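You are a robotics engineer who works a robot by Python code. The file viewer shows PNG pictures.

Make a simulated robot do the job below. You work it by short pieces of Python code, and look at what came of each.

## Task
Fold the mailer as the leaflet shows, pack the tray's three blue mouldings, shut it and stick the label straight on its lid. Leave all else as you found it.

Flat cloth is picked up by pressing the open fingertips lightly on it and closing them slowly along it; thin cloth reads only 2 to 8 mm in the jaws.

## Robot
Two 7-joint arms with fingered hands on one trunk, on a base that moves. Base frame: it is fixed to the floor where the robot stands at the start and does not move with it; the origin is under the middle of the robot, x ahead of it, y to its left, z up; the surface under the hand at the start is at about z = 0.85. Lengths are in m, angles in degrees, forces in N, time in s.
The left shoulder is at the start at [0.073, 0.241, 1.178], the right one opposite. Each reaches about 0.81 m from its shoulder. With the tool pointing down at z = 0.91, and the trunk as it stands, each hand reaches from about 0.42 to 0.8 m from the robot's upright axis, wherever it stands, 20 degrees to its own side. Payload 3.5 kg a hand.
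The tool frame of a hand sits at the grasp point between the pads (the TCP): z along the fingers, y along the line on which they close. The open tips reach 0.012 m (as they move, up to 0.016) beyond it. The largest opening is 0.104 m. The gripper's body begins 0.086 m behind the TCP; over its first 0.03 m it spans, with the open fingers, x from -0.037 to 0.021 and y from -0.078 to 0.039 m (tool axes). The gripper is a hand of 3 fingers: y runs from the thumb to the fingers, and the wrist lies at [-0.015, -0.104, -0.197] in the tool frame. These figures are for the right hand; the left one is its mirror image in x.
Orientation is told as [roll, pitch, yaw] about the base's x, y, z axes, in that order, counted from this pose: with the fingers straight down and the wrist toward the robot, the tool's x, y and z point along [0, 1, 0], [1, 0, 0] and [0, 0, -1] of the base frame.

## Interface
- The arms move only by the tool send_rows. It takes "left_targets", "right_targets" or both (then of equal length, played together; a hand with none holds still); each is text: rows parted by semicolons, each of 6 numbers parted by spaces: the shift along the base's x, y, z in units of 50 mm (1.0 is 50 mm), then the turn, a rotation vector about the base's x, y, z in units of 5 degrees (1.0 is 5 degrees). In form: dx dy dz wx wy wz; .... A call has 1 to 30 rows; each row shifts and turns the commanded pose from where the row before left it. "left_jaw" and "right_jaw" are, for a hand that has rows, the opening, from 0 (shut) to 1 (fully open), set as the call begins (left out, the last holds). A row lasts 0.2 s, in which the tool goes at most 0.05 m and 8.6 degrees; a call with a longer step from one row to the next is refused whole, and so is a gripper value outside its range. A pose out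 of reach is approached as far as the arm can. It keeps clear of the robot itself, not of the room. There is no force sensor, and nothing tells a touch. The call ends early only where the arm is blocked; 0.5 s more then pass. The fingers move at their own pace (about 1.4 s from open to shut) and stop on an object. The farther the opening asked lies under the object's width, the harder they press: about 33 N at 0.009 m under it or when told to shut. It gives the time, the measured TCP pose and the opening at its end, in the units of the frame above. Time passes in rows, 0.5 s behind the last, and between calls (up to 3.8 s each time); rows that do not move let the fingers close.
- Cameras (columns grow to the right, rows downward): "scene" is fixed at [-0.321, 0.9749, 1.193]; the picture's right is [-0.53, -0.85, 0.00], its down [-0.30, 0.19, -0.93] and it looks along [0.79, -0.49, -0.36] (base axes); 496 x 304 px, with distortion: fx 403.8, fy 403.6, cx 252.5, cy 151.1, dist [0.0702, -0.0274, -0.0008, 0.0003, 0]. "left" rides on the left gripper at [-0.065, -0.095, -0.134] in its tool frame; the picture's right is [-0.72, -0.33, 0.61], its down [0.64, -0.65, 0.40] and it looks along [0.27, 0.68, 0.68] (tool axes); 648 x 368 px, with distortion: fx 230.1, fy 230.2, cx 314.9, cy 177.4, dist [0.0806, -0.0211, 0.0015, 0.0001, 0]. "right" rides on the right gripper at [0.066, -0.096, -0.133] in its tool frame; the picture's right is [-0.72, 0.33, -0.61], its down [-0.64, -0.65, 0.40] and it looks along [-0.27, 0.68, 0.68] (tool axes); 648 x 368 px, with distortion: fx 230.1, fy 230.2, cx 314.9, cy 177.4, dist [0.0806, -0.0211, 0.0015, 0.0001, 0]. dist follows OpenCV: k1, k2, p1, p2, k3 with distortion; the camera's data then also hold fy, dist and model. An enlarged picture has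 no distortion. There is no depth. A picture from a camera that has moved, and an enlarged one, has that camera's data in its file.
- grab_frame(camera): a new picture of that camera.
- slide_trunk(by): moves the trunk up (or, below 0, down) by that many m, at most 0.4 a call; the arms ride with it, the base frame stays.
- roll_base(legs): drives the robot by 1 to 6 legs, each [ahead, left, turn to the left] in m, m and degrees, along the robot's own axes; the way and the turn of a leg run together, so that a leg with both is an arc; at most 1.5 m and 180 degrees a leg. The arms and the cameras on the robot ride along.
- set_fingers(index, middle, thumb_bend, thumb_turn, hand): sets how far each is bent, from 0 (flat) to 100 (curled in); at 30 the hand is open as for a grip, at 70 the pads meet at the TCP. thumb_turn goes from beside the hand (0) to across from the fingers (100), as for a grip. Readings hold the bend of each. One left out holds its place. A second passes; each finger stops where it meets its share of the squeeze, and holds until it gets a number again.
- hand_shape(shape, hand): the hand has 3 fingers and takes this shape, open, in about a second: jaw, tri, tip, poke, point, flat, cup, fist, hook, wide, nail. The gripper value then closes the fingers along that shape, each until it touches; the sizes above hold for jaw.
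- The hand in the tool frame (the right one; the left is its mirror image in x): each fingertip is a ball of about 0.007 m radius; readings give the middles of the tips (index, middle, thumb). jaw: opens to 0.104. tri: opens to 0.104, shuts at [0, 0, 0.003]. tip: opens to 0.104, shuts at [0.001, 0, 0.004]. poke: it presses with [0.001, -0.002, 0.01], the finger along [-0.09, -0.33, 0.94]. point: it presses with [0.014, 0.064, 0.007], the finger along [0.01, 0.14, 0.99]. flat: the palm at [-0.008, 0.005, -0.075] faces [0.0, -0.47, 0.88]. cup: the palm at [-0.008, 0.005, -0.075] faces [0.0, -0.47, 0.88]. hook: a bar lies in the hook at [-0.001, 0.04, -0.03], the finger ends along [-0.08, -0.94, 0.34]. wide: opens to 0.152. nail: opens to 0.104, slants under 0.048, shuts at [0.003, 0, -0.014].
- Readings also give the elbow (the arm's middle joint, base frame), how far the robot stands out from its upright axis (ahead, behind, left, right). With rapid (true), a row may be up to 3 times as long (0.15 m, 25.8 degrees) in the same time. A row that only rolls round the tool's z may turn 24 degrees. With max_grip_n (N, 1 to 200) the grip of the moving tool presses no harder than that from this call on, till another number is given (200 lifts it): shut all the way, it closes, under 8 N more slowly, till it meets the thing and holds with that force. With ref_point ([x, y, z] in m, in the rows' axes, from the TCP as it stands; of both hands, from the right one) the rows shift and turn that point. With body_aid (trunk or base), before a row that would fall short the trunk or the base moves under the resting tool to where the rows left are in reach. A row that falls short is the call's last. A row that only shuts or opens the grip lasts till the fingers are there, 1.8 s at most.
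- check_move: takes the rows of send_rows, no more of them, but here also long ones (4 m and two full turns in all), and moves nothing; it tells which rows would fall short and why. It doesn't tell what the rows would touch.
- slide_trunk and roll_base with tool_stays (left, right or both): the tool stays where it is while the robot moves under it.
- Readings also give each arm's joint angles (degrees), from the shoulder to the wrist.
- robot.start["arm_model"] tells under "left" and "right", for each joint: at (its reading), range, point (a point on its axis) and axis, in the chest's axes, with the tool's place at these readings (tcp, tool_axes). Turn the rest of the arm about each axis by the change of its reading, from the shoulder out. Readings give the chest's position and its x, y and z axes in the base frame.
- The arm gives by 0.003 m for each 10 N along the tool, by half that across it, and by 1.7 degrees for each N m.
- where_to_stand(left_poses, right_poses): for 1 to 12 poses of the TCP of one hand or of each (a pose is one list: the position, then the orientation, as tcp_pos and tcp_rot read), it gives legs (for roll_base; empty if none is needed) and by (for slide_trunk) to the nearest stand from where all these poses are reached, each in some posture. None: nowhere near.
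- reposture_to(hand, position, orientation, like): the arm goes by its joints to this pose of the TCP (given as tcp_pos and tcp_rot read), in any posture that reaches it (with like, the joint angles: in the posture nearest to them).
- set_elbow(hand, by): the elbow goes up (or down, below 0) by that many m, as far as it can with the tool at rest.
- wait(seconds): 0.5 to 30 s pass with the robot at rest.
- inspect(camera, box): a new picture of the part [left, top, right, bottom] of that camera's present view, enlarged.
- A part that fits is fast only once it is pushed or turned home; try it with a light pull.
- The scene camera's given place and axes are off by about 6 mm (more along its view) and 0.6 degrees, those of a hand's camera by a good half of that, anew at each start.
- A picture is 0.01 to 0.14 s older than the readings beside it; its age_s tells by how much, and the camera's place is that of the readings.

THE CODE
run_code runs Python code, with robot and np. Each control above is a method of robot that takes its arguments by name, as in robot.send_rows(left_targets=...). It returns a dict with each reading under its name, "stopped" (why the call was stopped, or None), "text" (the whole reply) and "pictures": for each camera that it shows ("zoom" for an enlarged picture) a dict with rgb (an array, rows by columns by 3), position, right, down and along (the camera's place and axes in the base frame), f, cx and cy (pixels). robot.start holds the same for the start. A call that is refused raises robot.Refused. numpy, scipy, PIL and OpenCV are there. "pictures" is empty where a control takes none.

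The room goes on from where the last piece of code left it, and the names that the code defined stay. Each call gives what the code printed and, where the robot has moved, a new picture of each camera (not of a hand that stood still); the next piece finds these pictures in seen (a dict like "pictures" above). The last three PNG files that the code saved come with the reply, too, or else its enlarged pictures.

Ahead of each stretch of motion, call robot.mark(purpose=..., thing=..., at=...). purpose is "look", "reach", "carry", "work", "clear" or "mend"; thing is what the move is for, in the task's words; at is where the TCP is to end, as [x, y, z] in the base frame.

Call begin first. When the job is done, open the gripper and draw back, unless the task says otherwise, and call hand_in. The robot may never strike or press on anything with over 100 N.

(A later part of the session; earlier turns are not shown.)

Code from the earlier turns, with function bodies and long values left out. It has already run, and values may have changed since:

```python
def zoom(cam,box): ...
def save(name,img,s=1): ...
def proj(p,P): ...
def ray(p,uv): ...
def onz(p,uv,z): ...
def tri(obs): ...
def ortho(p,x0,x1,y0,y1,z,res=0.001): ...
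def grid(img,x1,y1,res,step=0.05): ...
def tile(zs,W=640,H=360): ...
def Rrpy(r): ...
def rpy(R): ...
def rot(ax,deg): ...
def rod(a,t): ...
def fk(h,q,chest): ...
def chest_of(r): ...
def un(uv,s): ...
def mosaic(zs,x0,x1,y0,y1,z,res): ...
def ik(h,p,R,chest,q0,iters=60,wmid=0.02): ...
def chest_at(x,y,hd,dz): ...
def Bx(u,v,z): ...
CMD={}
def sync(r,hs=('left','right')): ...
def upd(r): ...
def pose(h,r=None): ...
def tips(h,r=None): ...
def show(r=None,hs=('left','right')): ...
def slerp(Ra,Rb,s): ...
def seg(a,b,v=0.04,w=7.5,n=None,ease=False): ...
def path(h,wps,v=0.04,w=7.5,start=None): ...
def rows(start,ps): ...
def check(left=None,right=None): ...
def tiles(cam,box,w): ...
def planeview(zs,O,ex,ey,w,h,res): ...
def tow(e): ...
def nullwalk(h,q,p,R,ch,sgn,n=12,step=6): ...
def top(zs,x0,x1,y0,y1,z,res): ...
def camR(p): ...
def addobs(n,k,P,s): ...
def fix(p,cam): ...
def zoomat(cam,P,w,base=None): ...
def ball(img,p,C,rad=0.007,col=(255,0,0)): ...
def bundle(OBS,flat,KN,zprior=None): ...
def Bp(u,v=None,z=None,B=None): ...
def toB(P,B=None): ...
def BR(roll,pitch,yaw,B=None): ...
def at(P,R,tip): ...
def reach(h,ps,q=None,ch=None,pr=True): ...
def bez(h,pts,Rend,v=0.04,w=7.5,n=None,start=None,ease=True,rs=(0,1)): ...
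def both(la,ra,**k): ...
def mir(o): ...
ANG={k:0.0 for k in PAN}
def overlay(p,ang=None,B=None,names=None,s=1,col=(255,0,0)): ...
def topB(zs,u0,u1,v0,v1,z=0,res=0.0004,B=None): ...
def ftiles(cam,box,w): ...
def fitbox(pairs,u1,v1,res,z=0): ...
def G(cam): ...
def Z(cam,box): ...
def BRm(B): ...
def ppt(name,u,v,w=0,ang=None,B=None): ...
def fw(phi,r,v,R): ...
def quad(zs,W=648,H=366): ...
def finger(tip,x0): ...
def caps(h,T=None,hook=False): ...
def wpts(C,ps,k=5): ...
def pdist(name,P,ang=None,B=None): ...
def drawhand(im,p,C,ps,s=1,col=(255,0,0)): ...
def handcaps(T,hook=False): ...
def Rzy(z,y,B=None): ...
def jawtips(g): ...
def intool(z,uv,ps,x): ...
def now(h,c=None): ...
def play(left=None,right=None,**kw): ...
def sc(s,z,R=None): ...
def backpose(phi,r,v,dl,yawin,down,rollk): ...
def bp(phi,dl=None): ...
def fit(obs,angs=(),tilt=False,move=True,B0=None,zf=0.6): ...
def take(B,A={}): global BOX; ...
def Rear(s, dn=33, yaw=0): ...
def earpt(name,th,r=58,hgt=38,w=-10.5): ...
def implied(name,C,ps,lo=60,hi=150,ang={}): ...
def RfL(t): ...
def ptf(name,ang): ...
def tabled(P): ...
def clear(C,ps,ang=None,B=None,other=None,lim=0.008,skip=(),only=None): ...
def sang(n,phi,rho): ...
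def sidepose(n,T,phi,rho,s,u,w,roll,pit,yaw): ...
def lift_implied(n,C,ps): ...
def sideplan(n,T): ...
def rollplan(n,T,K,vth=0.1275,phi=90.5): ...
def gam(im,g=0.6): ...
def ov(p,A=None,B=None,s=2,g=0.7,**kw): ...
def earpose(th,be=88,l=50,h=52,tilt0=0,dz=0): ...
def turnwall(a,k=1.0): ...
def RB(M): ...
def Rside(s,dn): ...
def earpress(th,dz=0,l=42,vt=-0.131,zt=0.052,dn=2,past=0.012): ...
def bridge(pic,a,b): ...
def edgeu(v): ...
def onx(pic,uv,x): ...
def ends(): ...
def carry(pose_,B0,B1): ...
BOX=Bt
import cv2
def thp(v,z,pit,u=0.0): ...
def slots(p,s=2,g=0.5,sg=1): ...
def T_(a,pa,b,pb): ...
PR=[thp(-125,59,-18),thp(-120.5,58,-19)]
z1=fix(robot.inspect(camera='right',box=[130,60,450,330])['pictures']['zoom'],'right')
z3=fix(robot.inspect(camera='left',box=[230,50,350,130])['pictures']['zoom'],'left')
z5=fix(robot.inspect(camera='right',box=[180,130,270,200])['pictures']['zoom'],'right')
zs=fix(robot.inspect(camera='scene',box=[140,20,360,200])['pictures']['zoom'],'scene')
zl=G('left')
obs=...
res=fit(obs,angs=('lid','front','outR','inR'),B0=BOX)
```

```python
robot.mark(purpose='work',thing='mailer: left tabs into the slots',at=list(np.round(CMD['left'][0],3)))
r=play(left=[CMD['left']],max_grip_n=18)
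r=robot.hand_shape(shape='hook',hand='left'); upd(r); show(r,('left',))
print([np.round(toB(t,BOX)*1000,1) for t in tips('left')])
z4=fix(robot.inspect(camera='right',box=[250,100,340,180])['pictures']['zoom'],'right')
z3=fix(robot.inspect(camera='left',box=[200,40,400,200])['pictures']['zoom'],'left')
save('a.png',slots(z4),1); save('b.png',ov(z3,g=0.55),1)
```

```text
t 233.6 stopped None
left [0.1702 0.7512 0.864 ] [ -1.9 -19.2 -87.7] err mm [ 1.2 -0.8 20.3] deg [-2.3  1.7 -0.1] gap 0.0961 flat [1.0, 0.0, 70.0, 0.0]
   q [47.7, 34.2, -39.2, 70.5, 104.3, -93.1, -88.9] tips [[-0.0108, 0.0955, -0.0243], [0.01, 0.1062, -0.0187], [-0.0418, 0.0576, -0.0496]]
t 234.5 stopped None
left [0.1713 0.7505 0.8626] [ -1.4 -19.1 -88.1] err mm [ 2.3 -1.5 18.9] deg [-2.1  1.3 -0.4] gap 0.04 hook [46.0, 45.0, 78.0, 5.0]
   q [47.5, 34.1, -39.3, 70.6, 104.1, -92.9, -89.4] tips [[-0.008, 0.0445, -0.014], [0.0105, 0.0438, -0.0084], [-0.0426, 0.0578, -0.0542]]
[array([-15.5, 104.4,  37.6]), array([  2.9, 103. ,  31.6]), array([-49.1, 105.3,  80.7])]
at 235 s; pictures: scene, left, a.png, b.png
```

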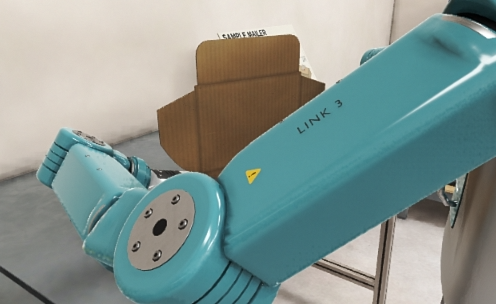

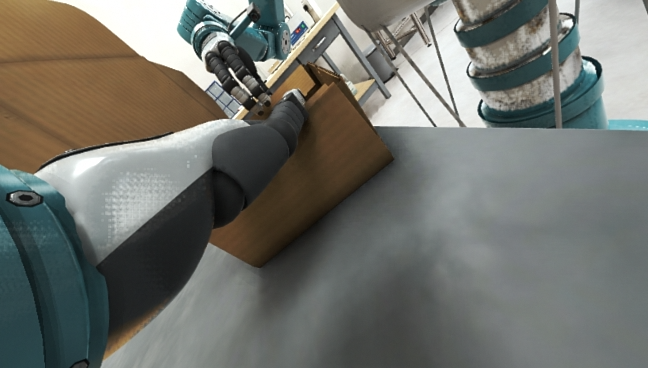

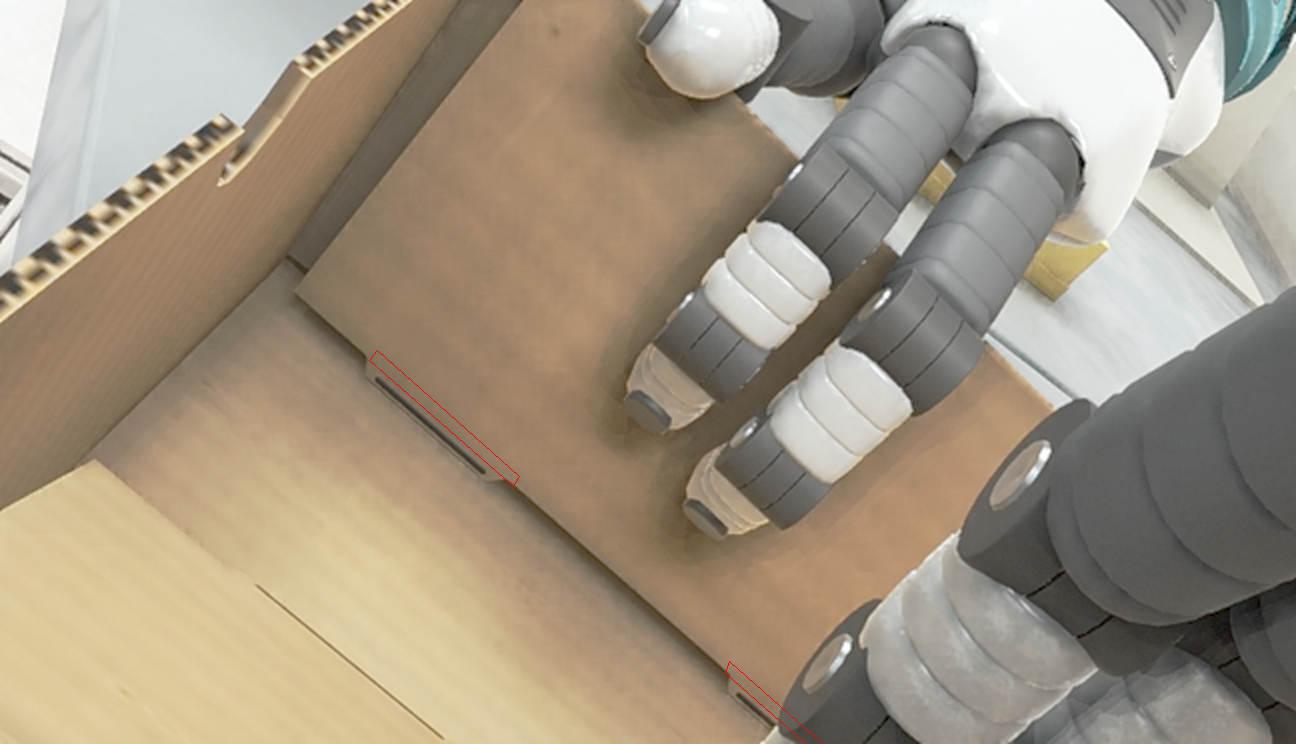

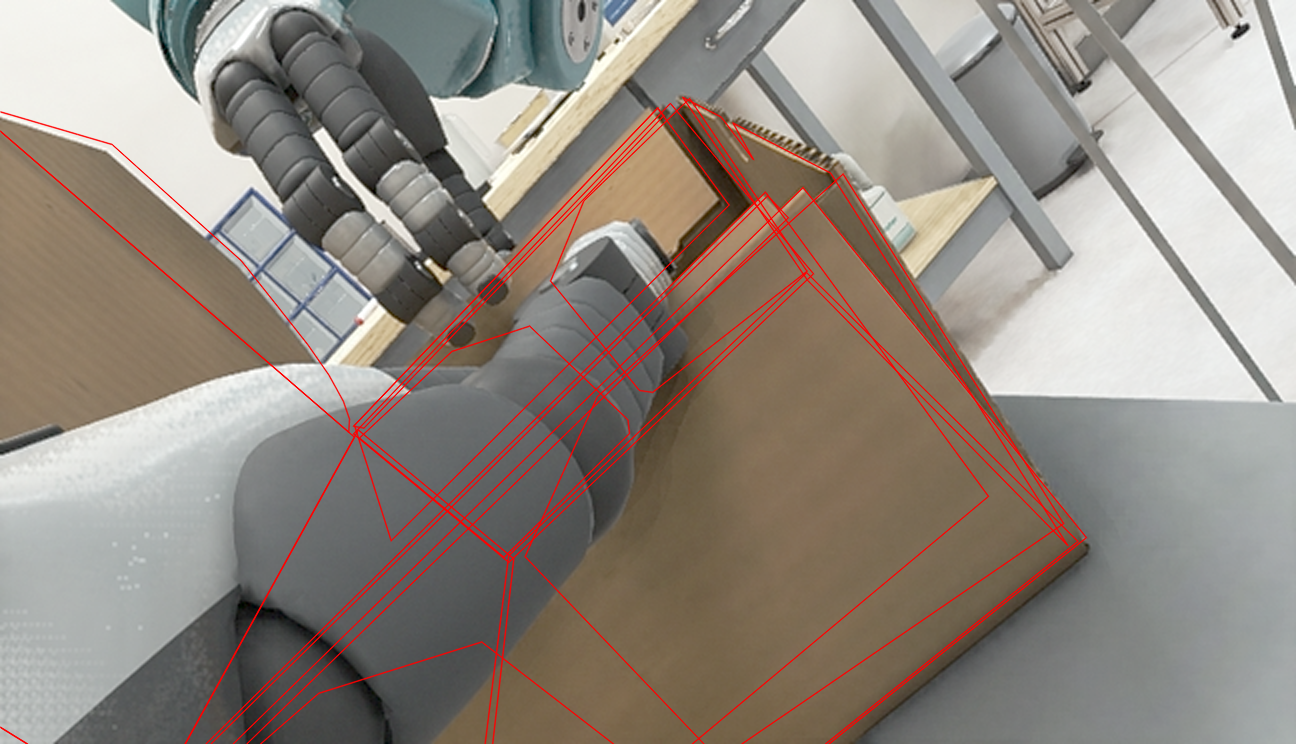

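```python
z4=fix(robot.inspect(camera='right',box=[258,122,300,158])['pictures']['zoom'],'right')
img=slots(z4)
for nm,Q,c in (('corner',Bp(-0.0765,0.1155,0),(0,0,255)),('foot',Bp(-0.0707,0.110,0.003),(0,160,0)),('foot0',Bp(-0.0707,0.110,0.0),(0,160,160))):
    q=proj(z4,Q)[0]*2; cv2.circle(img,(int(q[0]),int(q[1])),4,c,1)
save('a.png',img,1)
```

```text
at 235 s; pictures: a.png
```

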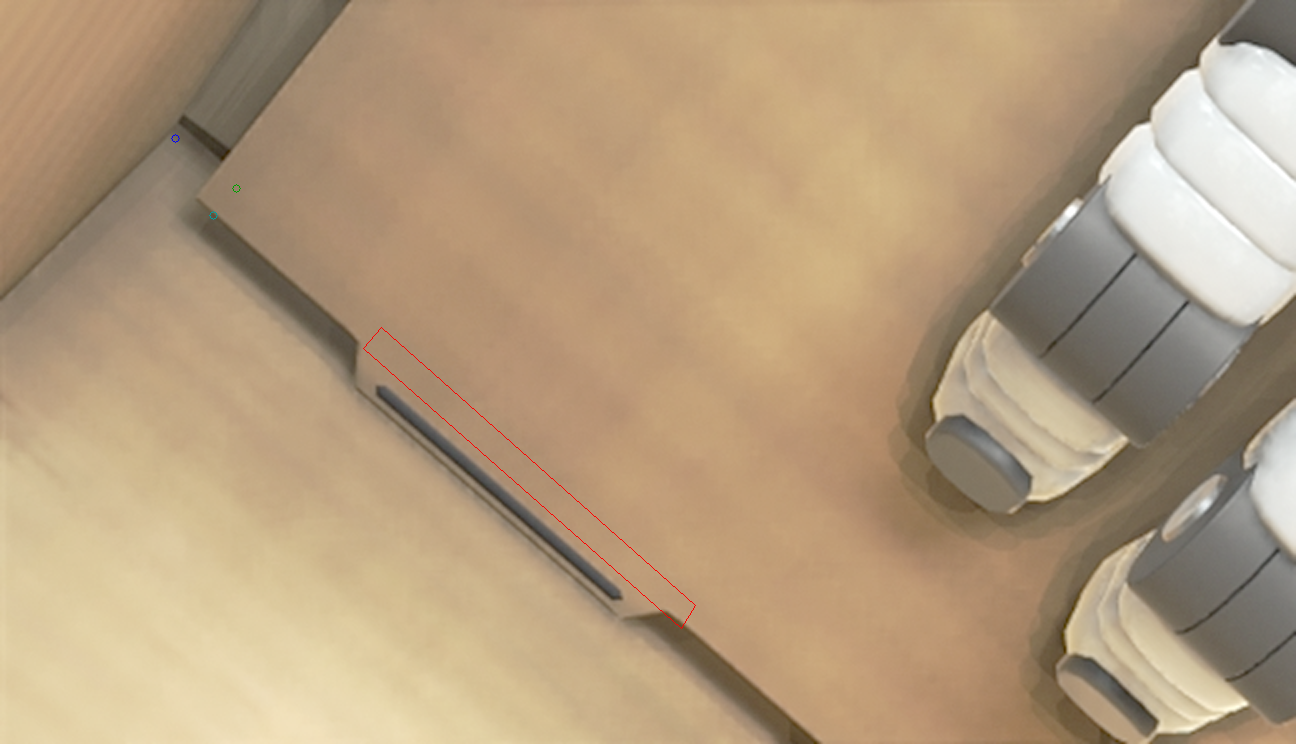

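```python
p=CMD['left']; up=(p[0]+np.array([0,0,0.008]),p[1])
r=play(left=[up,up,up,up,(p[0]+np.array([0,0,0.004]),p[1]),(p[0]+np.array([0,0,0.002]),p[1])],left_jaw=0.0,max_grip_n=18)
print([np.round(toB(t,BOX)*1000,1) for t in tips('left')])
z4=fix(robot.inspect(camera='right',box=[255,110,335,180])['pictures']['zoom'],'right')
z3=fix(robot.inspect(camera='left',box=[200,40,400,200])['pictures']['zoom'],'left')
save('a.png',slots(z4),1); save('b.png',ov(z3,g=0.55),1)
```

```text
t 236.1 stopped None
left [0.1699 0.752  0.8629] [ -2.2 -19.2 -88.3] err mm [ 0.9 -0.  17.2] deg [-2.3  2.  -0.8] gap 0.0313 hook [69.0, 72.0, 76.0, 8.0]
   q [47.9, 33.8, -39.4, 70.1, 104.1, -93.7, -89.1] tips [[-0.0084, 0.0285, -0.021], [0.0107, 0.0235, -0.0209], [-0.0478, 0.0555, -0.0537]]
[array([-16.8, 123.4,  39.4]), array([  2.3, 127.8,  37. ]), array([-55. , 109.4,  80.6])]
at 236 s; pictures: scene, left, a.png, b.png
```

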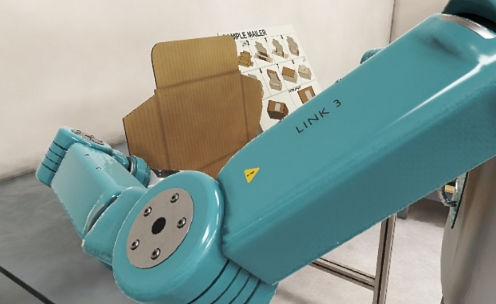

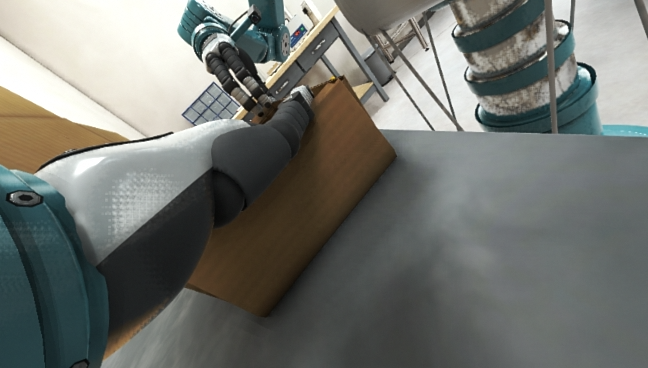

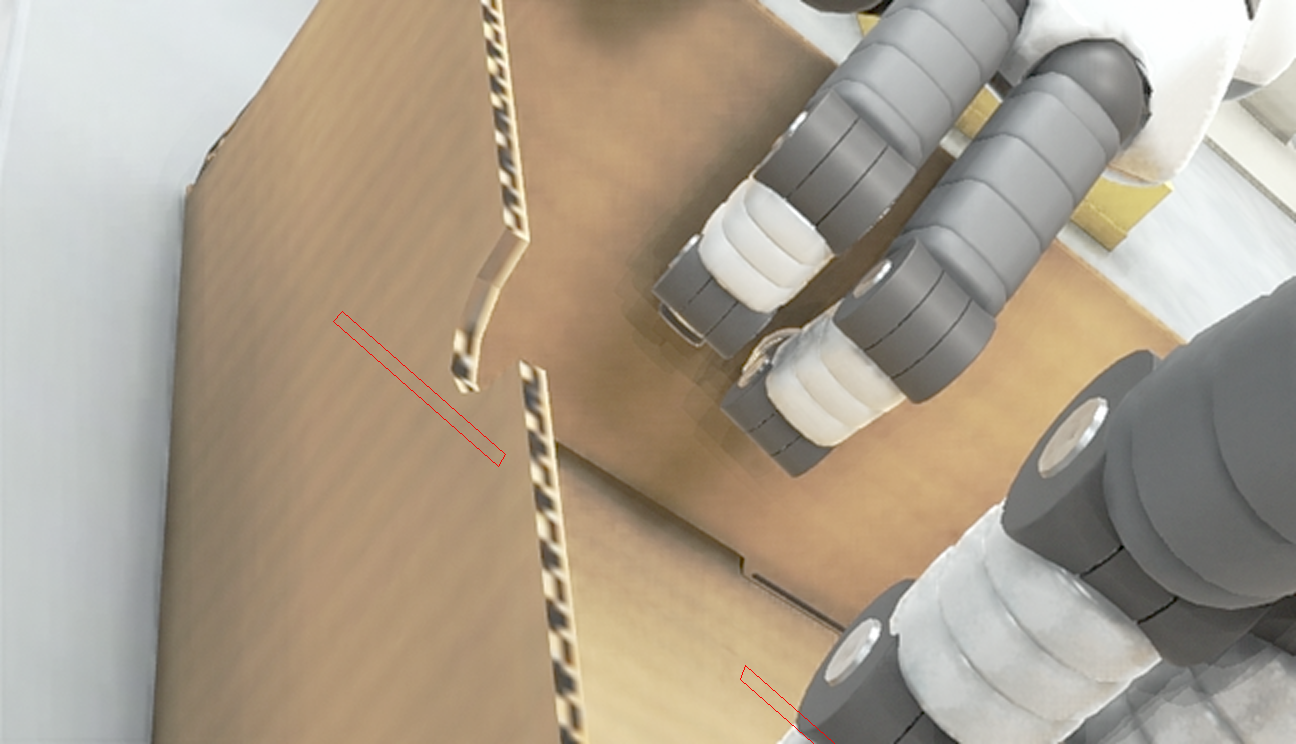

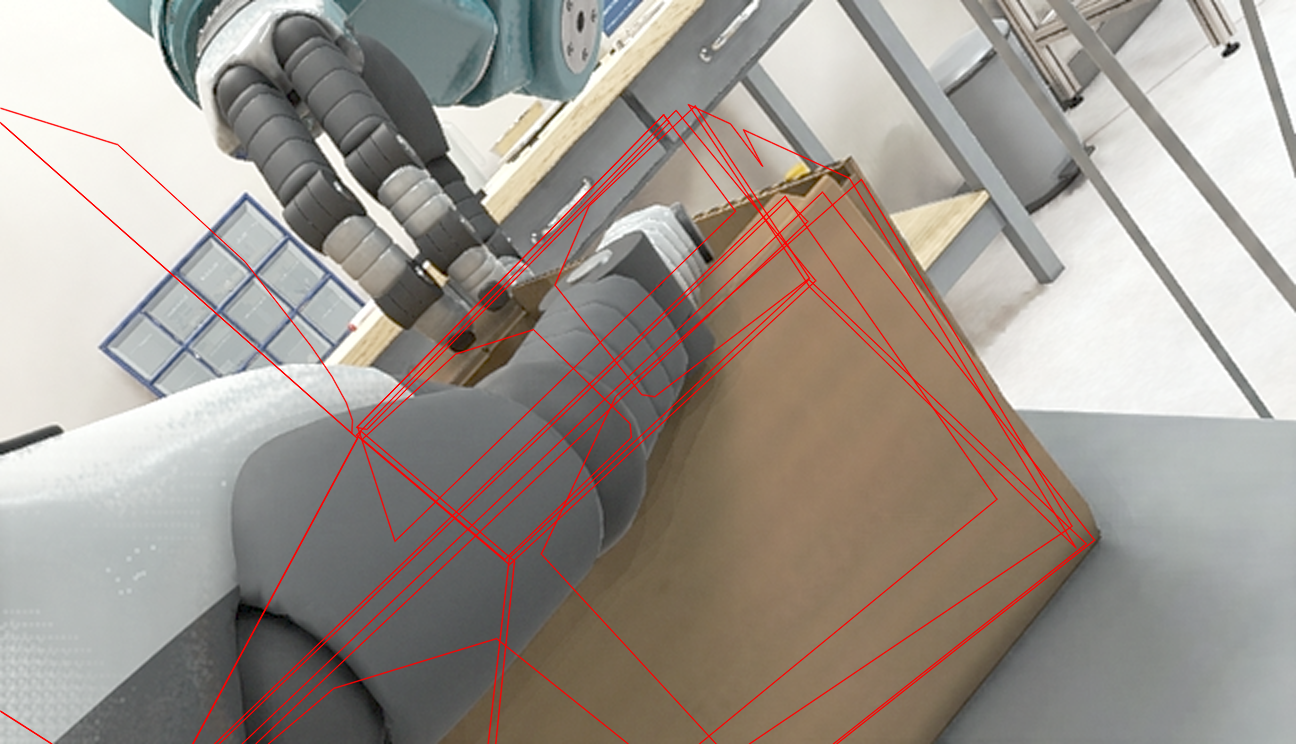

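```python
zr=G('right'); zl=G('left')
zs=fix(robot.inspect(camera='scene',box=[110,20,330,200])['pictures']['zoom'],'scene')
save('a.png',gam(zr['rgb'],0.6),2); save('b.png',gam(zl['rgb'],0.6),2); save('c.png',gam(zs['rgb'],0.7),2)
```

```text
at 236 s; pictures: a.png, b.png, c.png
```

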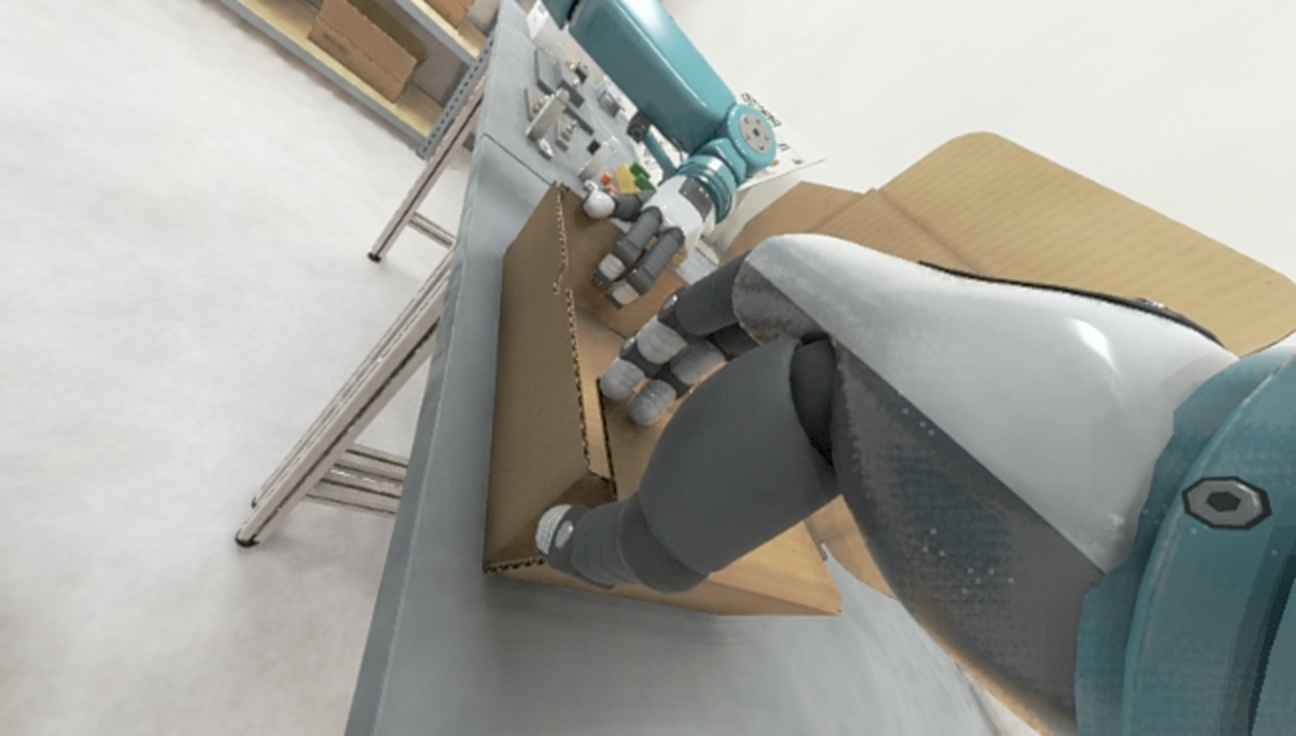

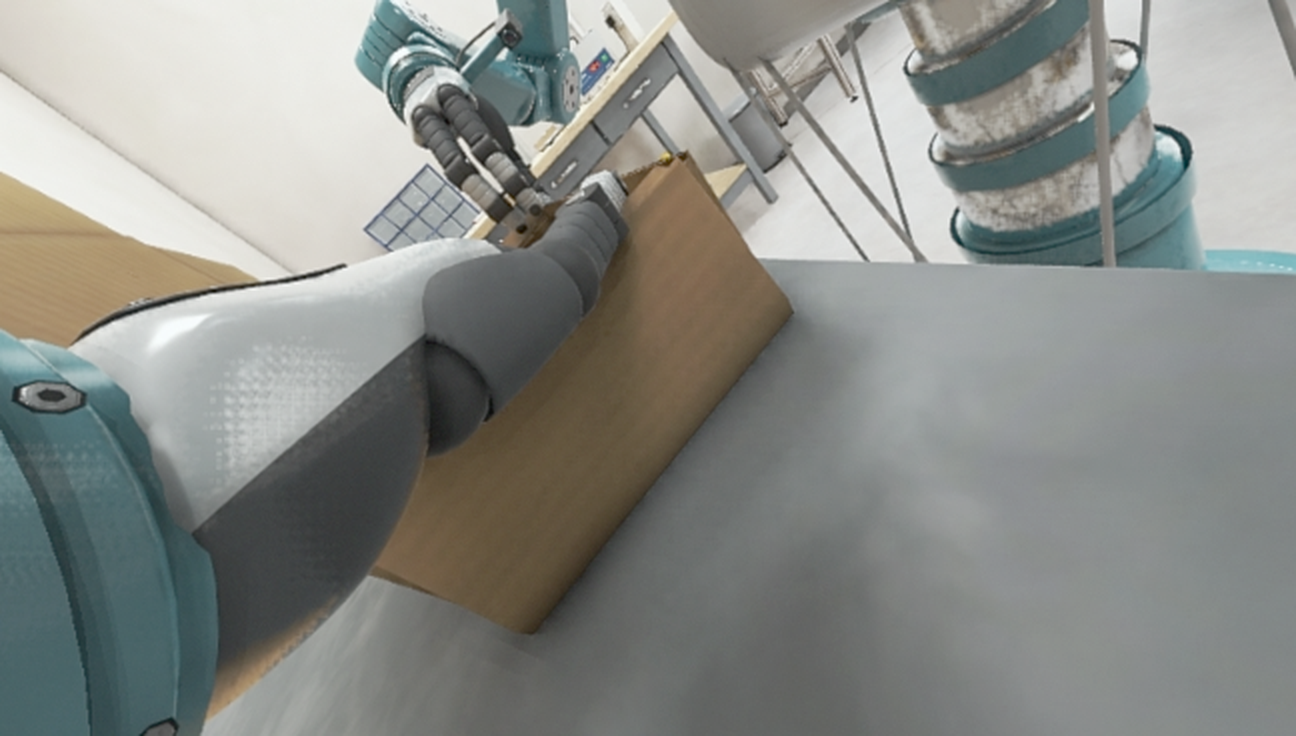

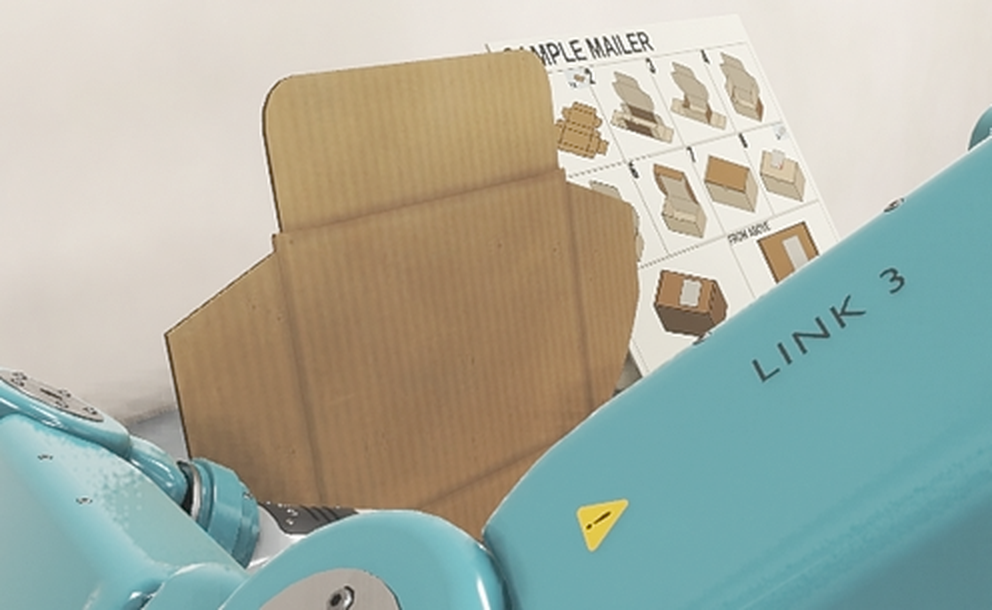

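```python
obs=[(zr,un((484,570),2),'front',(-76.5,-115.5,-3)),
     (zr,un((503,255),2),'front',(-76.5,115.5,-3)),
     (zr,un((555,183),2),'front',(-148.5,115.5,-3)),
     (zr,un((587,470),2),'front',(-148.5,-115.5,-3)),
     (zr,un((840,613),2),'outR',(78,-192,-3)),
     (zr,un((600,378),2),'inR',(-70.7,-269,-3)),
     (zr,un((801,182),2),'wingL',(270,170.7,0)),
     (zs,un((164,335),2),'wingL',(270,170.7,0)),
     (zs,un((273,235),2),'lid',(298.7,107.5,0)),
     (zs,un((632,204),2),'wingR',(270,-170.7,0)),
     (zs,un((565,168),2),'lid',(298.7,-107.5,0)),
     (zl,un((793,313),2),'outL',(-78,118.5,-3)),
     (zl,un((535,634),2),'outL',(78,118.5,-3)),
     (zl,un((683,158),2),'outL',(-78,192,-3)),
    ]
ANG['back']=88; ANG['outR']=75
res=fit(obs,angs=('lid','front','outR','inR','outL'),B0={'C':np.array([0.22,0.63,0.853]),'th':22.})
take(*res); BOX['C'][2]=0.853; BOX.pop('pi',None); BOX.pop('ro',None)
print([np.round(toB(t,BOX)*1000,1) for t in tips('right')])
print([np.round(toB(t,BOX)*1000,1) for t in tips('left')])
save('a.png',ov(zr),1); save('b.png',ov(zl),1); save('c.png',ov(zs),1)
```

```text
res [1.7 2.8 0.4 1.5 0.5 0.2 1.4 1.9 1.1 0.9 1.1 4.7 0.8 0.5]
C [0.2154 0.6436 0.8524] th 23.1 pi 0.0 ro -0.0 {'lid': -7.0, 'front': 84.7, 'outR': 74.4, 'inR': 53.8, 'outL': 93.6}
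[array([-70.2, -75.3,  79.6]), array([-54.8, -82.2,  79.3]), array([ -86.2, -133.8,   60. ])]
[array([-13.6, 101.7,  39.4]), array([ 5.8, 98.9, 37. ]), array([-54.2, 102.4,  80.6])]
at 236 s; pictures: a.png, b.png, c.png
```

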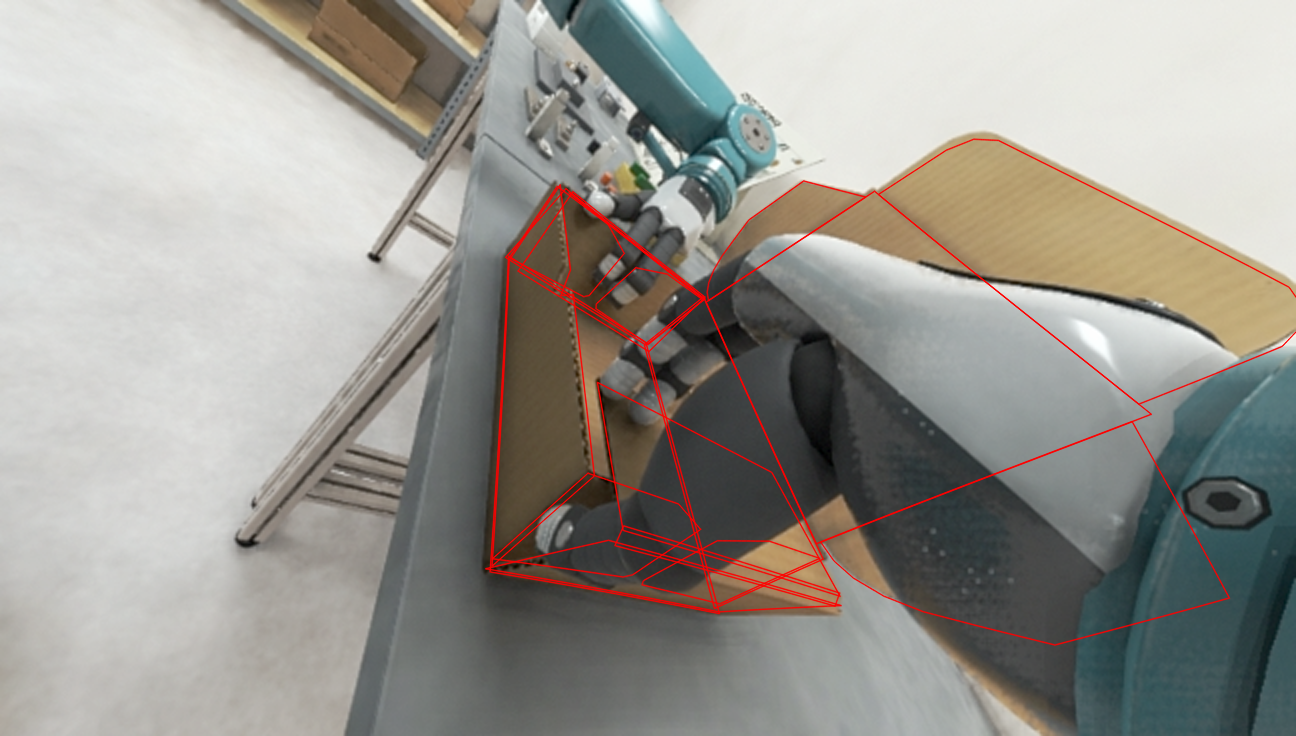

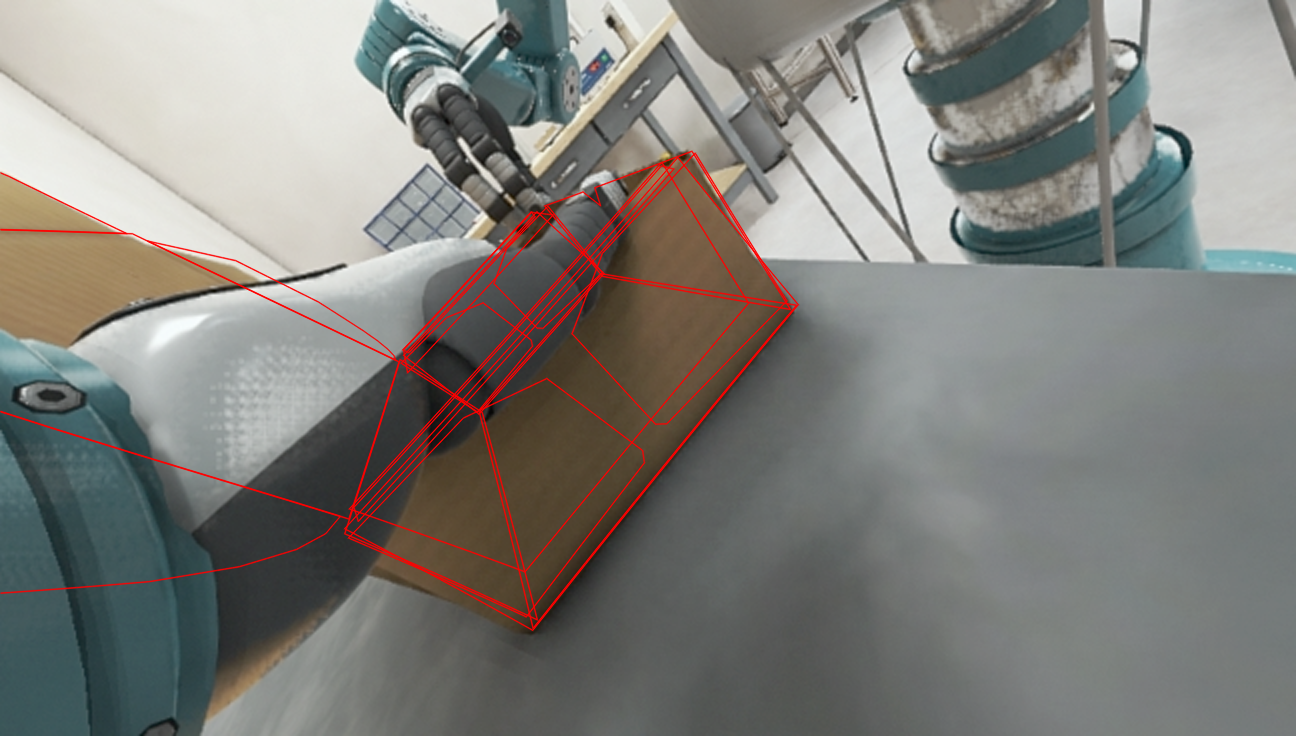

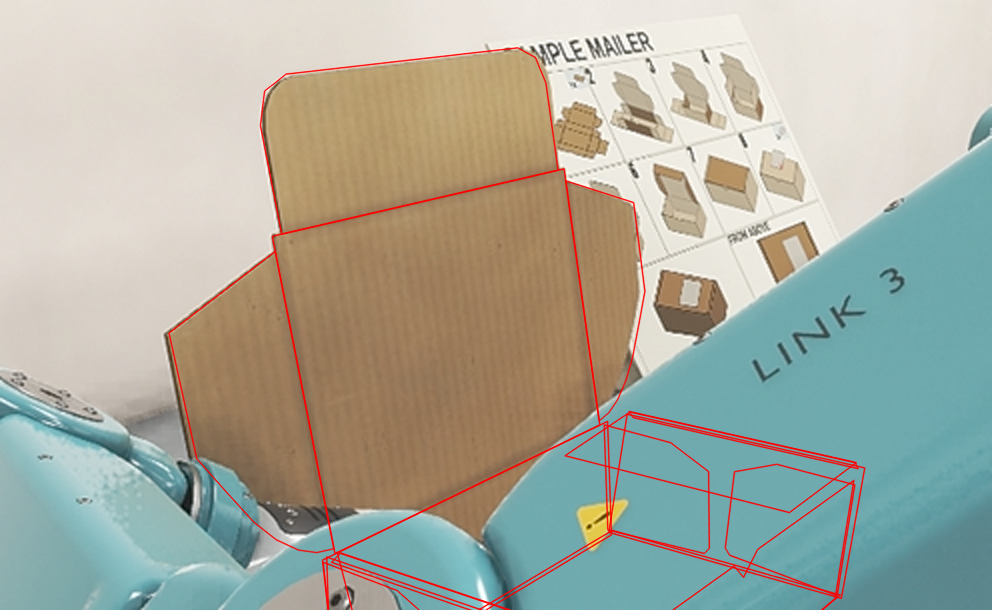

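```python
z4=fix(robot.inspect(camera='right',box=[285,140,335,185])['pictures']['zoom'],'right')
save('a.png',slots(z4),1)
print(ANG)
```

```text
{'base': 0.0, 'front': 84.7191822651026, 'back': 88, 'lid': -7.03685674731668, 'flap': 0.0, 'feL': 90, 'beL': 90, 'outL': 93.61712859463645, 'brL': 64.20435151651273, 'inL': 103.07099104547896, 'wingL': 0.0, 'feR': 90, 'beR': 90, 'outR': 74.37436213289553, 'brR': 56.0, 'inR': 53.75781439852304, 'wingR': 0}
at 236 s; pictures: a.png
```

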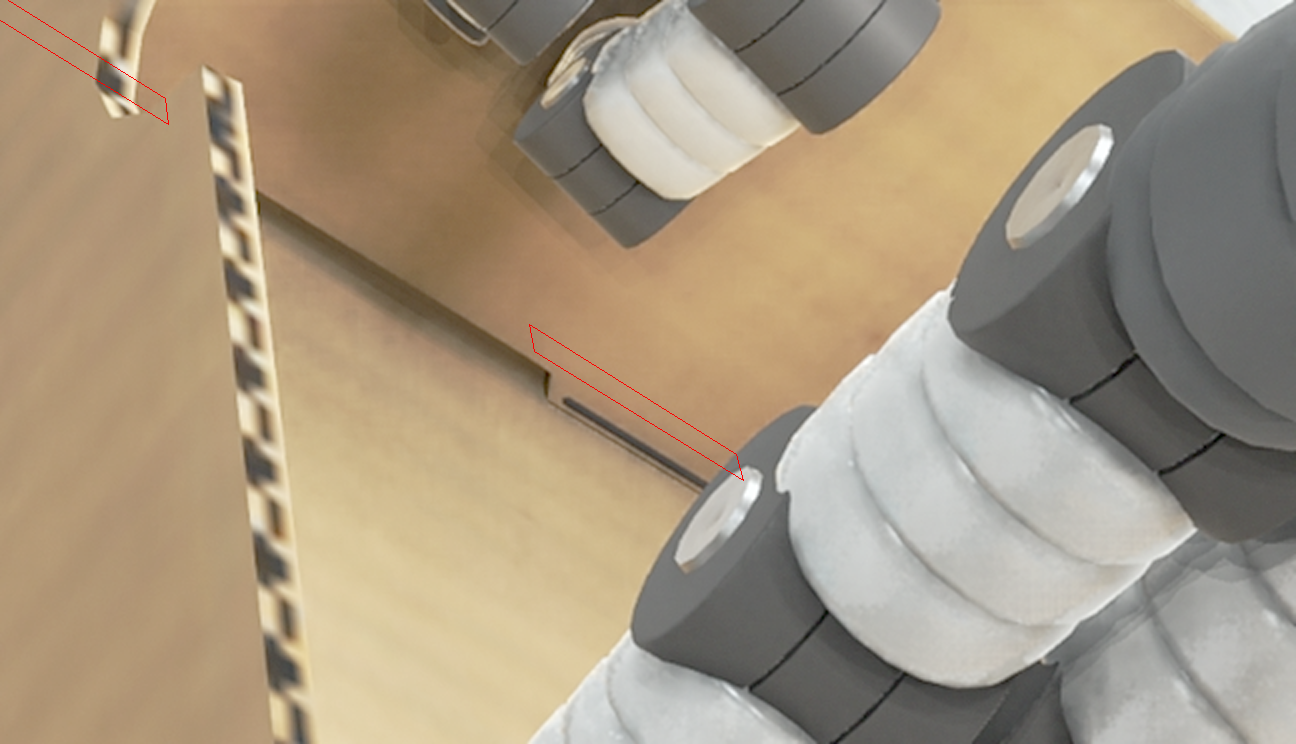

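```python
ANG['back']=85; ANG['lid']=-3.5
hovL=(Bp(0,0.1145,0.098),BR(0,0,-90))
hovR=(Bp(-0.005,-0.105,0.105),BR(0,0,90))
p0=CMD['left'][0]
PL=[(p0+np.array([0,0,0.012]),CMD['left'][1])]*2
PL+=bez('left',[p0+np.array([0,-0.005,0.07]),hovL[0]+np.array([0,0.01,0.0]),hovL[0]],hovL[1],n=6,rs=(0.3,1),start=PL[-1])
p0=CMD['right'][0]
PR=bez('right',[p0+np.array([-0.012,-0.005,0.045]),hovR[0]+np.array([-0.02,-0.01,0.01]),hovR[0]],hovR[1],n=8,rs=(0.3,1))
TH=np.array([[-0.008,0.0445,-0.014],[0.0105,0.0438,-0.0084],[-0.0426,0.0578,-0.0542]])
for pl,pr in zip(PL,PR):
    print([np.round(toB(pl[0]+pl[1]@t,BOX)*1000).tolist() for t in TH],'R',clear(caps('right',jawtips(0.07)),pr,ANG,BOX,lim=0.006))
print(robot.check_move(left_targets=rows(CMD['left'],PL),right_targets=rows(CMD['right'],PR))['text'])
```

```text
[[-21.0, 85.0, 31.0], [-5.0, 77.0, 26.0], [-54.0, 97.0, 73.0]] R {}
[[-21.0, 85.0, 31.0], [-5.0, 77.0, 26.0], [-54.0, 97.0, 73.0]] R {}
[[-22.0, 84.0, 51.0], [-5.0, 76.0, 45.0], [-54.0, 96.0, 93.0]] R {}
[[-22.0, 84.0, 76.0], [-5.0, 76.0, 71.0], [-54.0, 96.0, 119.0]] R {}
[[-17.0, 81.0, 96.0], [0.0, 76.0, 90.0], [-52.0, 85.0, 139.0]] R {}
[[-13.0, 78.0, 109.0], [5.0, 75.0, 103.0], [-48.0, 75.0, 151.0]] R {}
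[[-10.0, 74.0, 113.0], [9.0, 73.0, 107.0], [-45.0, 65.0, 154.0]] R {}
[[-8.0, 70.0, 112.0], [10.0, 71.0, 106.0], [-43.0, 57.0, 152.0]] R {}
every row is in reach
left fingertips at the last pose, as now bent (base frame): [[0.174, 0.721, 0.97], [0.188, 0.733, 0.97], [0.148, 0.68, 1.002]]
right fingertips at the last pose, as now bent (base frame): [[0.235, 0.572, 0.956], [0.251, 0.578, 0.956], [0.266, 0.516, 0.957]]
at 236 s; pictures: scene
```

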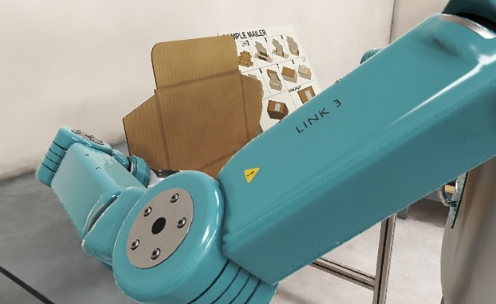

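```python
robot.mark(purpose='reach',thing='mailer: left end wall',at=list(np.round(hovL[0],3)))
r=play(left=PL,right=PR,left_jaw=1.0,right_jaw=0.46,max_grip_n=200)
r=robot.hand_shape(shape='jaw',hand='left'); upd(r); show(r,('left',))
zr=fix(robot.inspect(camera='right',box=[150,20,450,300])['pictures']['zoom'],'right')
zl=fix(robot.inspect(camera='left',box=[230,30,560,330])['pictures']['zoom'],'left')
save('a.png',ov(zr),1); save('b.png',ov(zl),1)
```

```text
t 238.9 stopped None
left [0.1701 0.7494 0.9501] [  0.1   0.5 -67. ] err mm [-0.3  0.5 -0.9] deg [ 0.5  0.1 -0.1] gap 0.0397 hook [59.0, 53.0, 76.0, 13.0]
   q [52.7, 44.9, -40.8, 104.4, 89.1, -83.5, -43.8] tips [[-0.0088, 0.0329, -0.0161], [0.0111, 0.0357, -0.0109], [-0.0492, 0.0482, -0.0419]]
right [0.2538 0.5447 0.9588] [ -0.3   0.1 113. ] err mm [ 1.8 -0.4  0.8] deg [ 0.  -0.3 -0.1] gap 0.048 jaw [52.0, 52.0, 51.0, 100.0]
   q [61.1, 25.6, -51.1, 100.2, 79.5, -82.3, -32.1] tips [[0.0059, 0.0312, 0.0039], [-0.0109, 0.0303, 0.004], [-0.0002, -0.0322, 0.0031]]
t 239.8 stopped None
left [0.1701 0.7495 0.9498] [  0.1   0.5 -67. ] err mm [-0.3  0.6 -1.2] deg [ 0.5  0.1 -0.1] gap 0.0975 jaw [31.0, 31.0, 34.0, 92.0]
   q [52.7, 44.9, -40.8, 104.4, 89.1, -83.4, -43.9] tips [[-0.0057, 0.0578, 0.0022], [0.011, 0.0572, 0.0034], [-0.007, -0.0539, 0.0026]]
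at 240 s; pictures: scene, right, left, a.png, b.png
```

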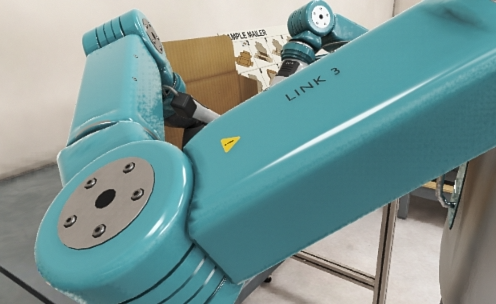

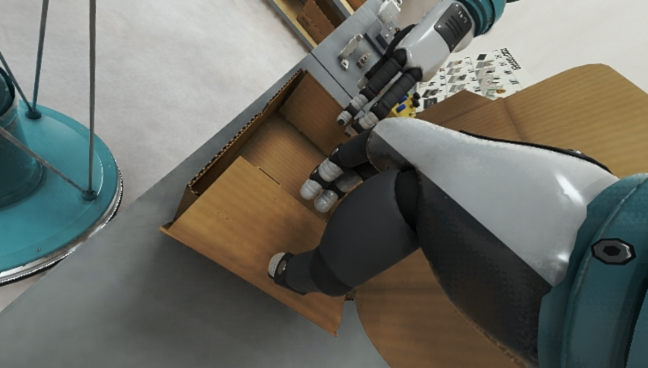

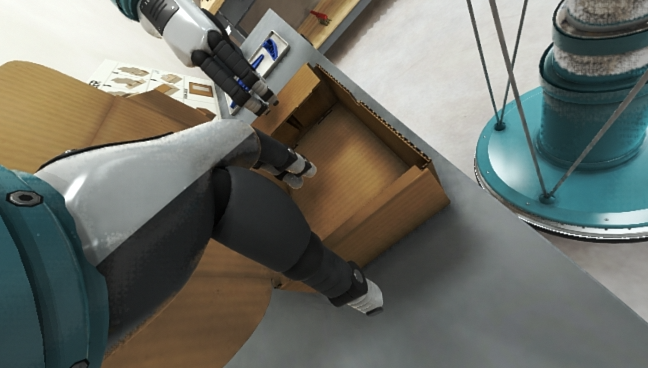

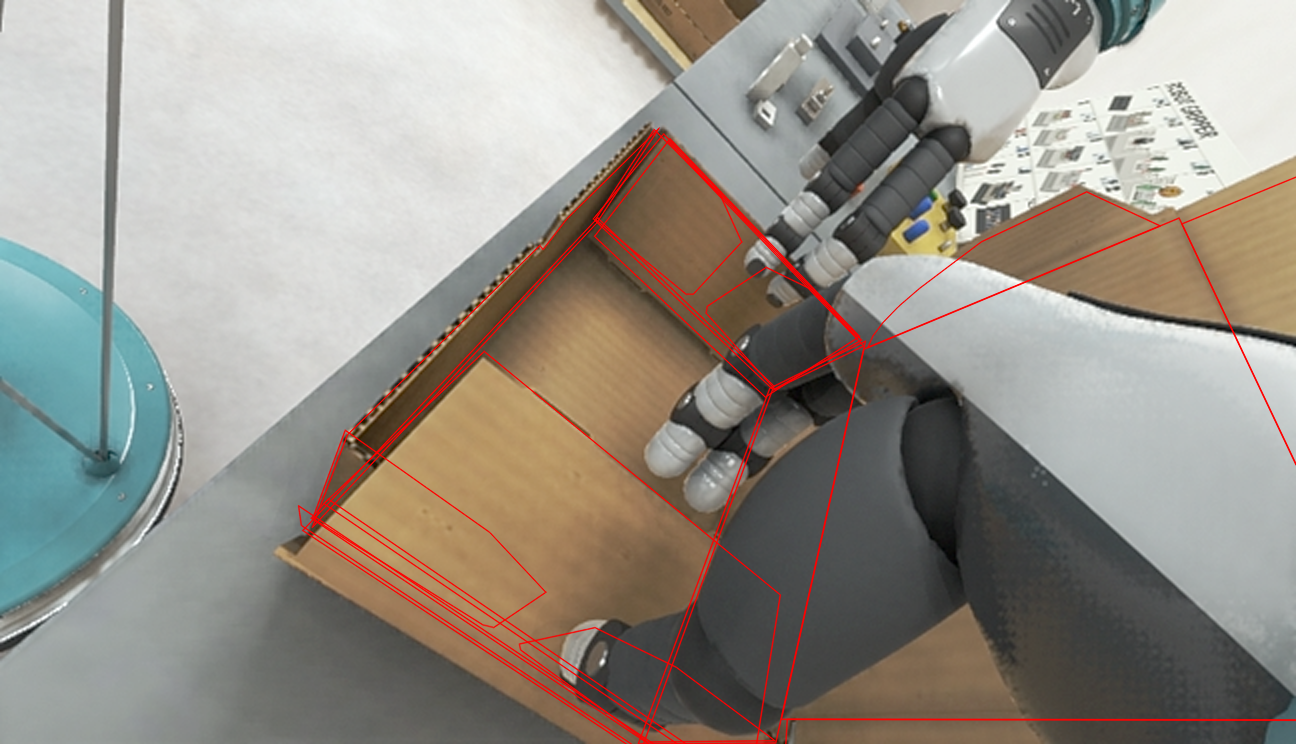

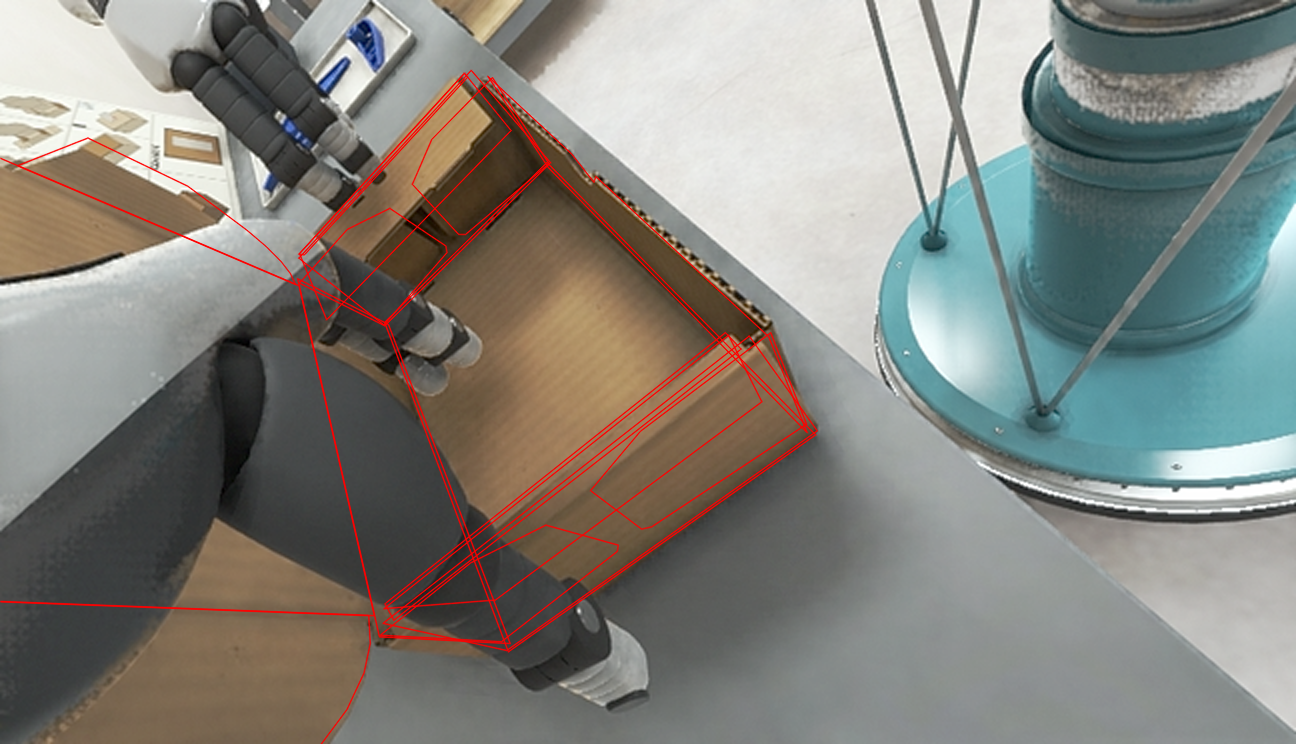

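```python
pe=(Bp(0,0.1155,0.038),BR(0,0,-90))
robot.mark(purpose='work',thing='mailer: left tabs into the slots',at=list(np.round(pe[0],3)))
PL=seg(CMD['left'],pe,n=3)+[pe]*5
r=play(left=PL,left_jaw=0.0)
print([np.round(toB(t,BOX)*1000,1) for t in tips('left')])
z4=fix(robot.inspect(camera='right',box=[265,95,345,175])['pictures']['zoom'],'right')
zl=fix(robot.inspect(camera='left',box=[200,0,520,330])['pictures']['zoom'],'left')
save('a.png',slots(z4),1); save('b.png',ov(zl),1)
```

```text
t 242.0 stopped None
left [0.1679 0.7506 0.8882] [  0.1   0.5 -67. ] err mm [-2.1  0.8 -2.8] deg [ 0.5  0.1 -0.1] gap 0.043 jaw [57.0, 53.0, 52.0, 100.0]
   q [46.3, 44.3, -42.7, 101.1, 85.3, -77.7, -49.9] tips [[-0.0061, 0.0235, 0.0041], [0.0112, 0.0289, 0.0036], [0.0006, -0.0299, 0.0032]]
[array([-7.8, 93.6, 30.9]), array([ 9.5, 88.1, 31.4]), array([ -0.9, 146.9,  32.3])]
at 242 s; pictures: scene, left, a.png, b.png
```

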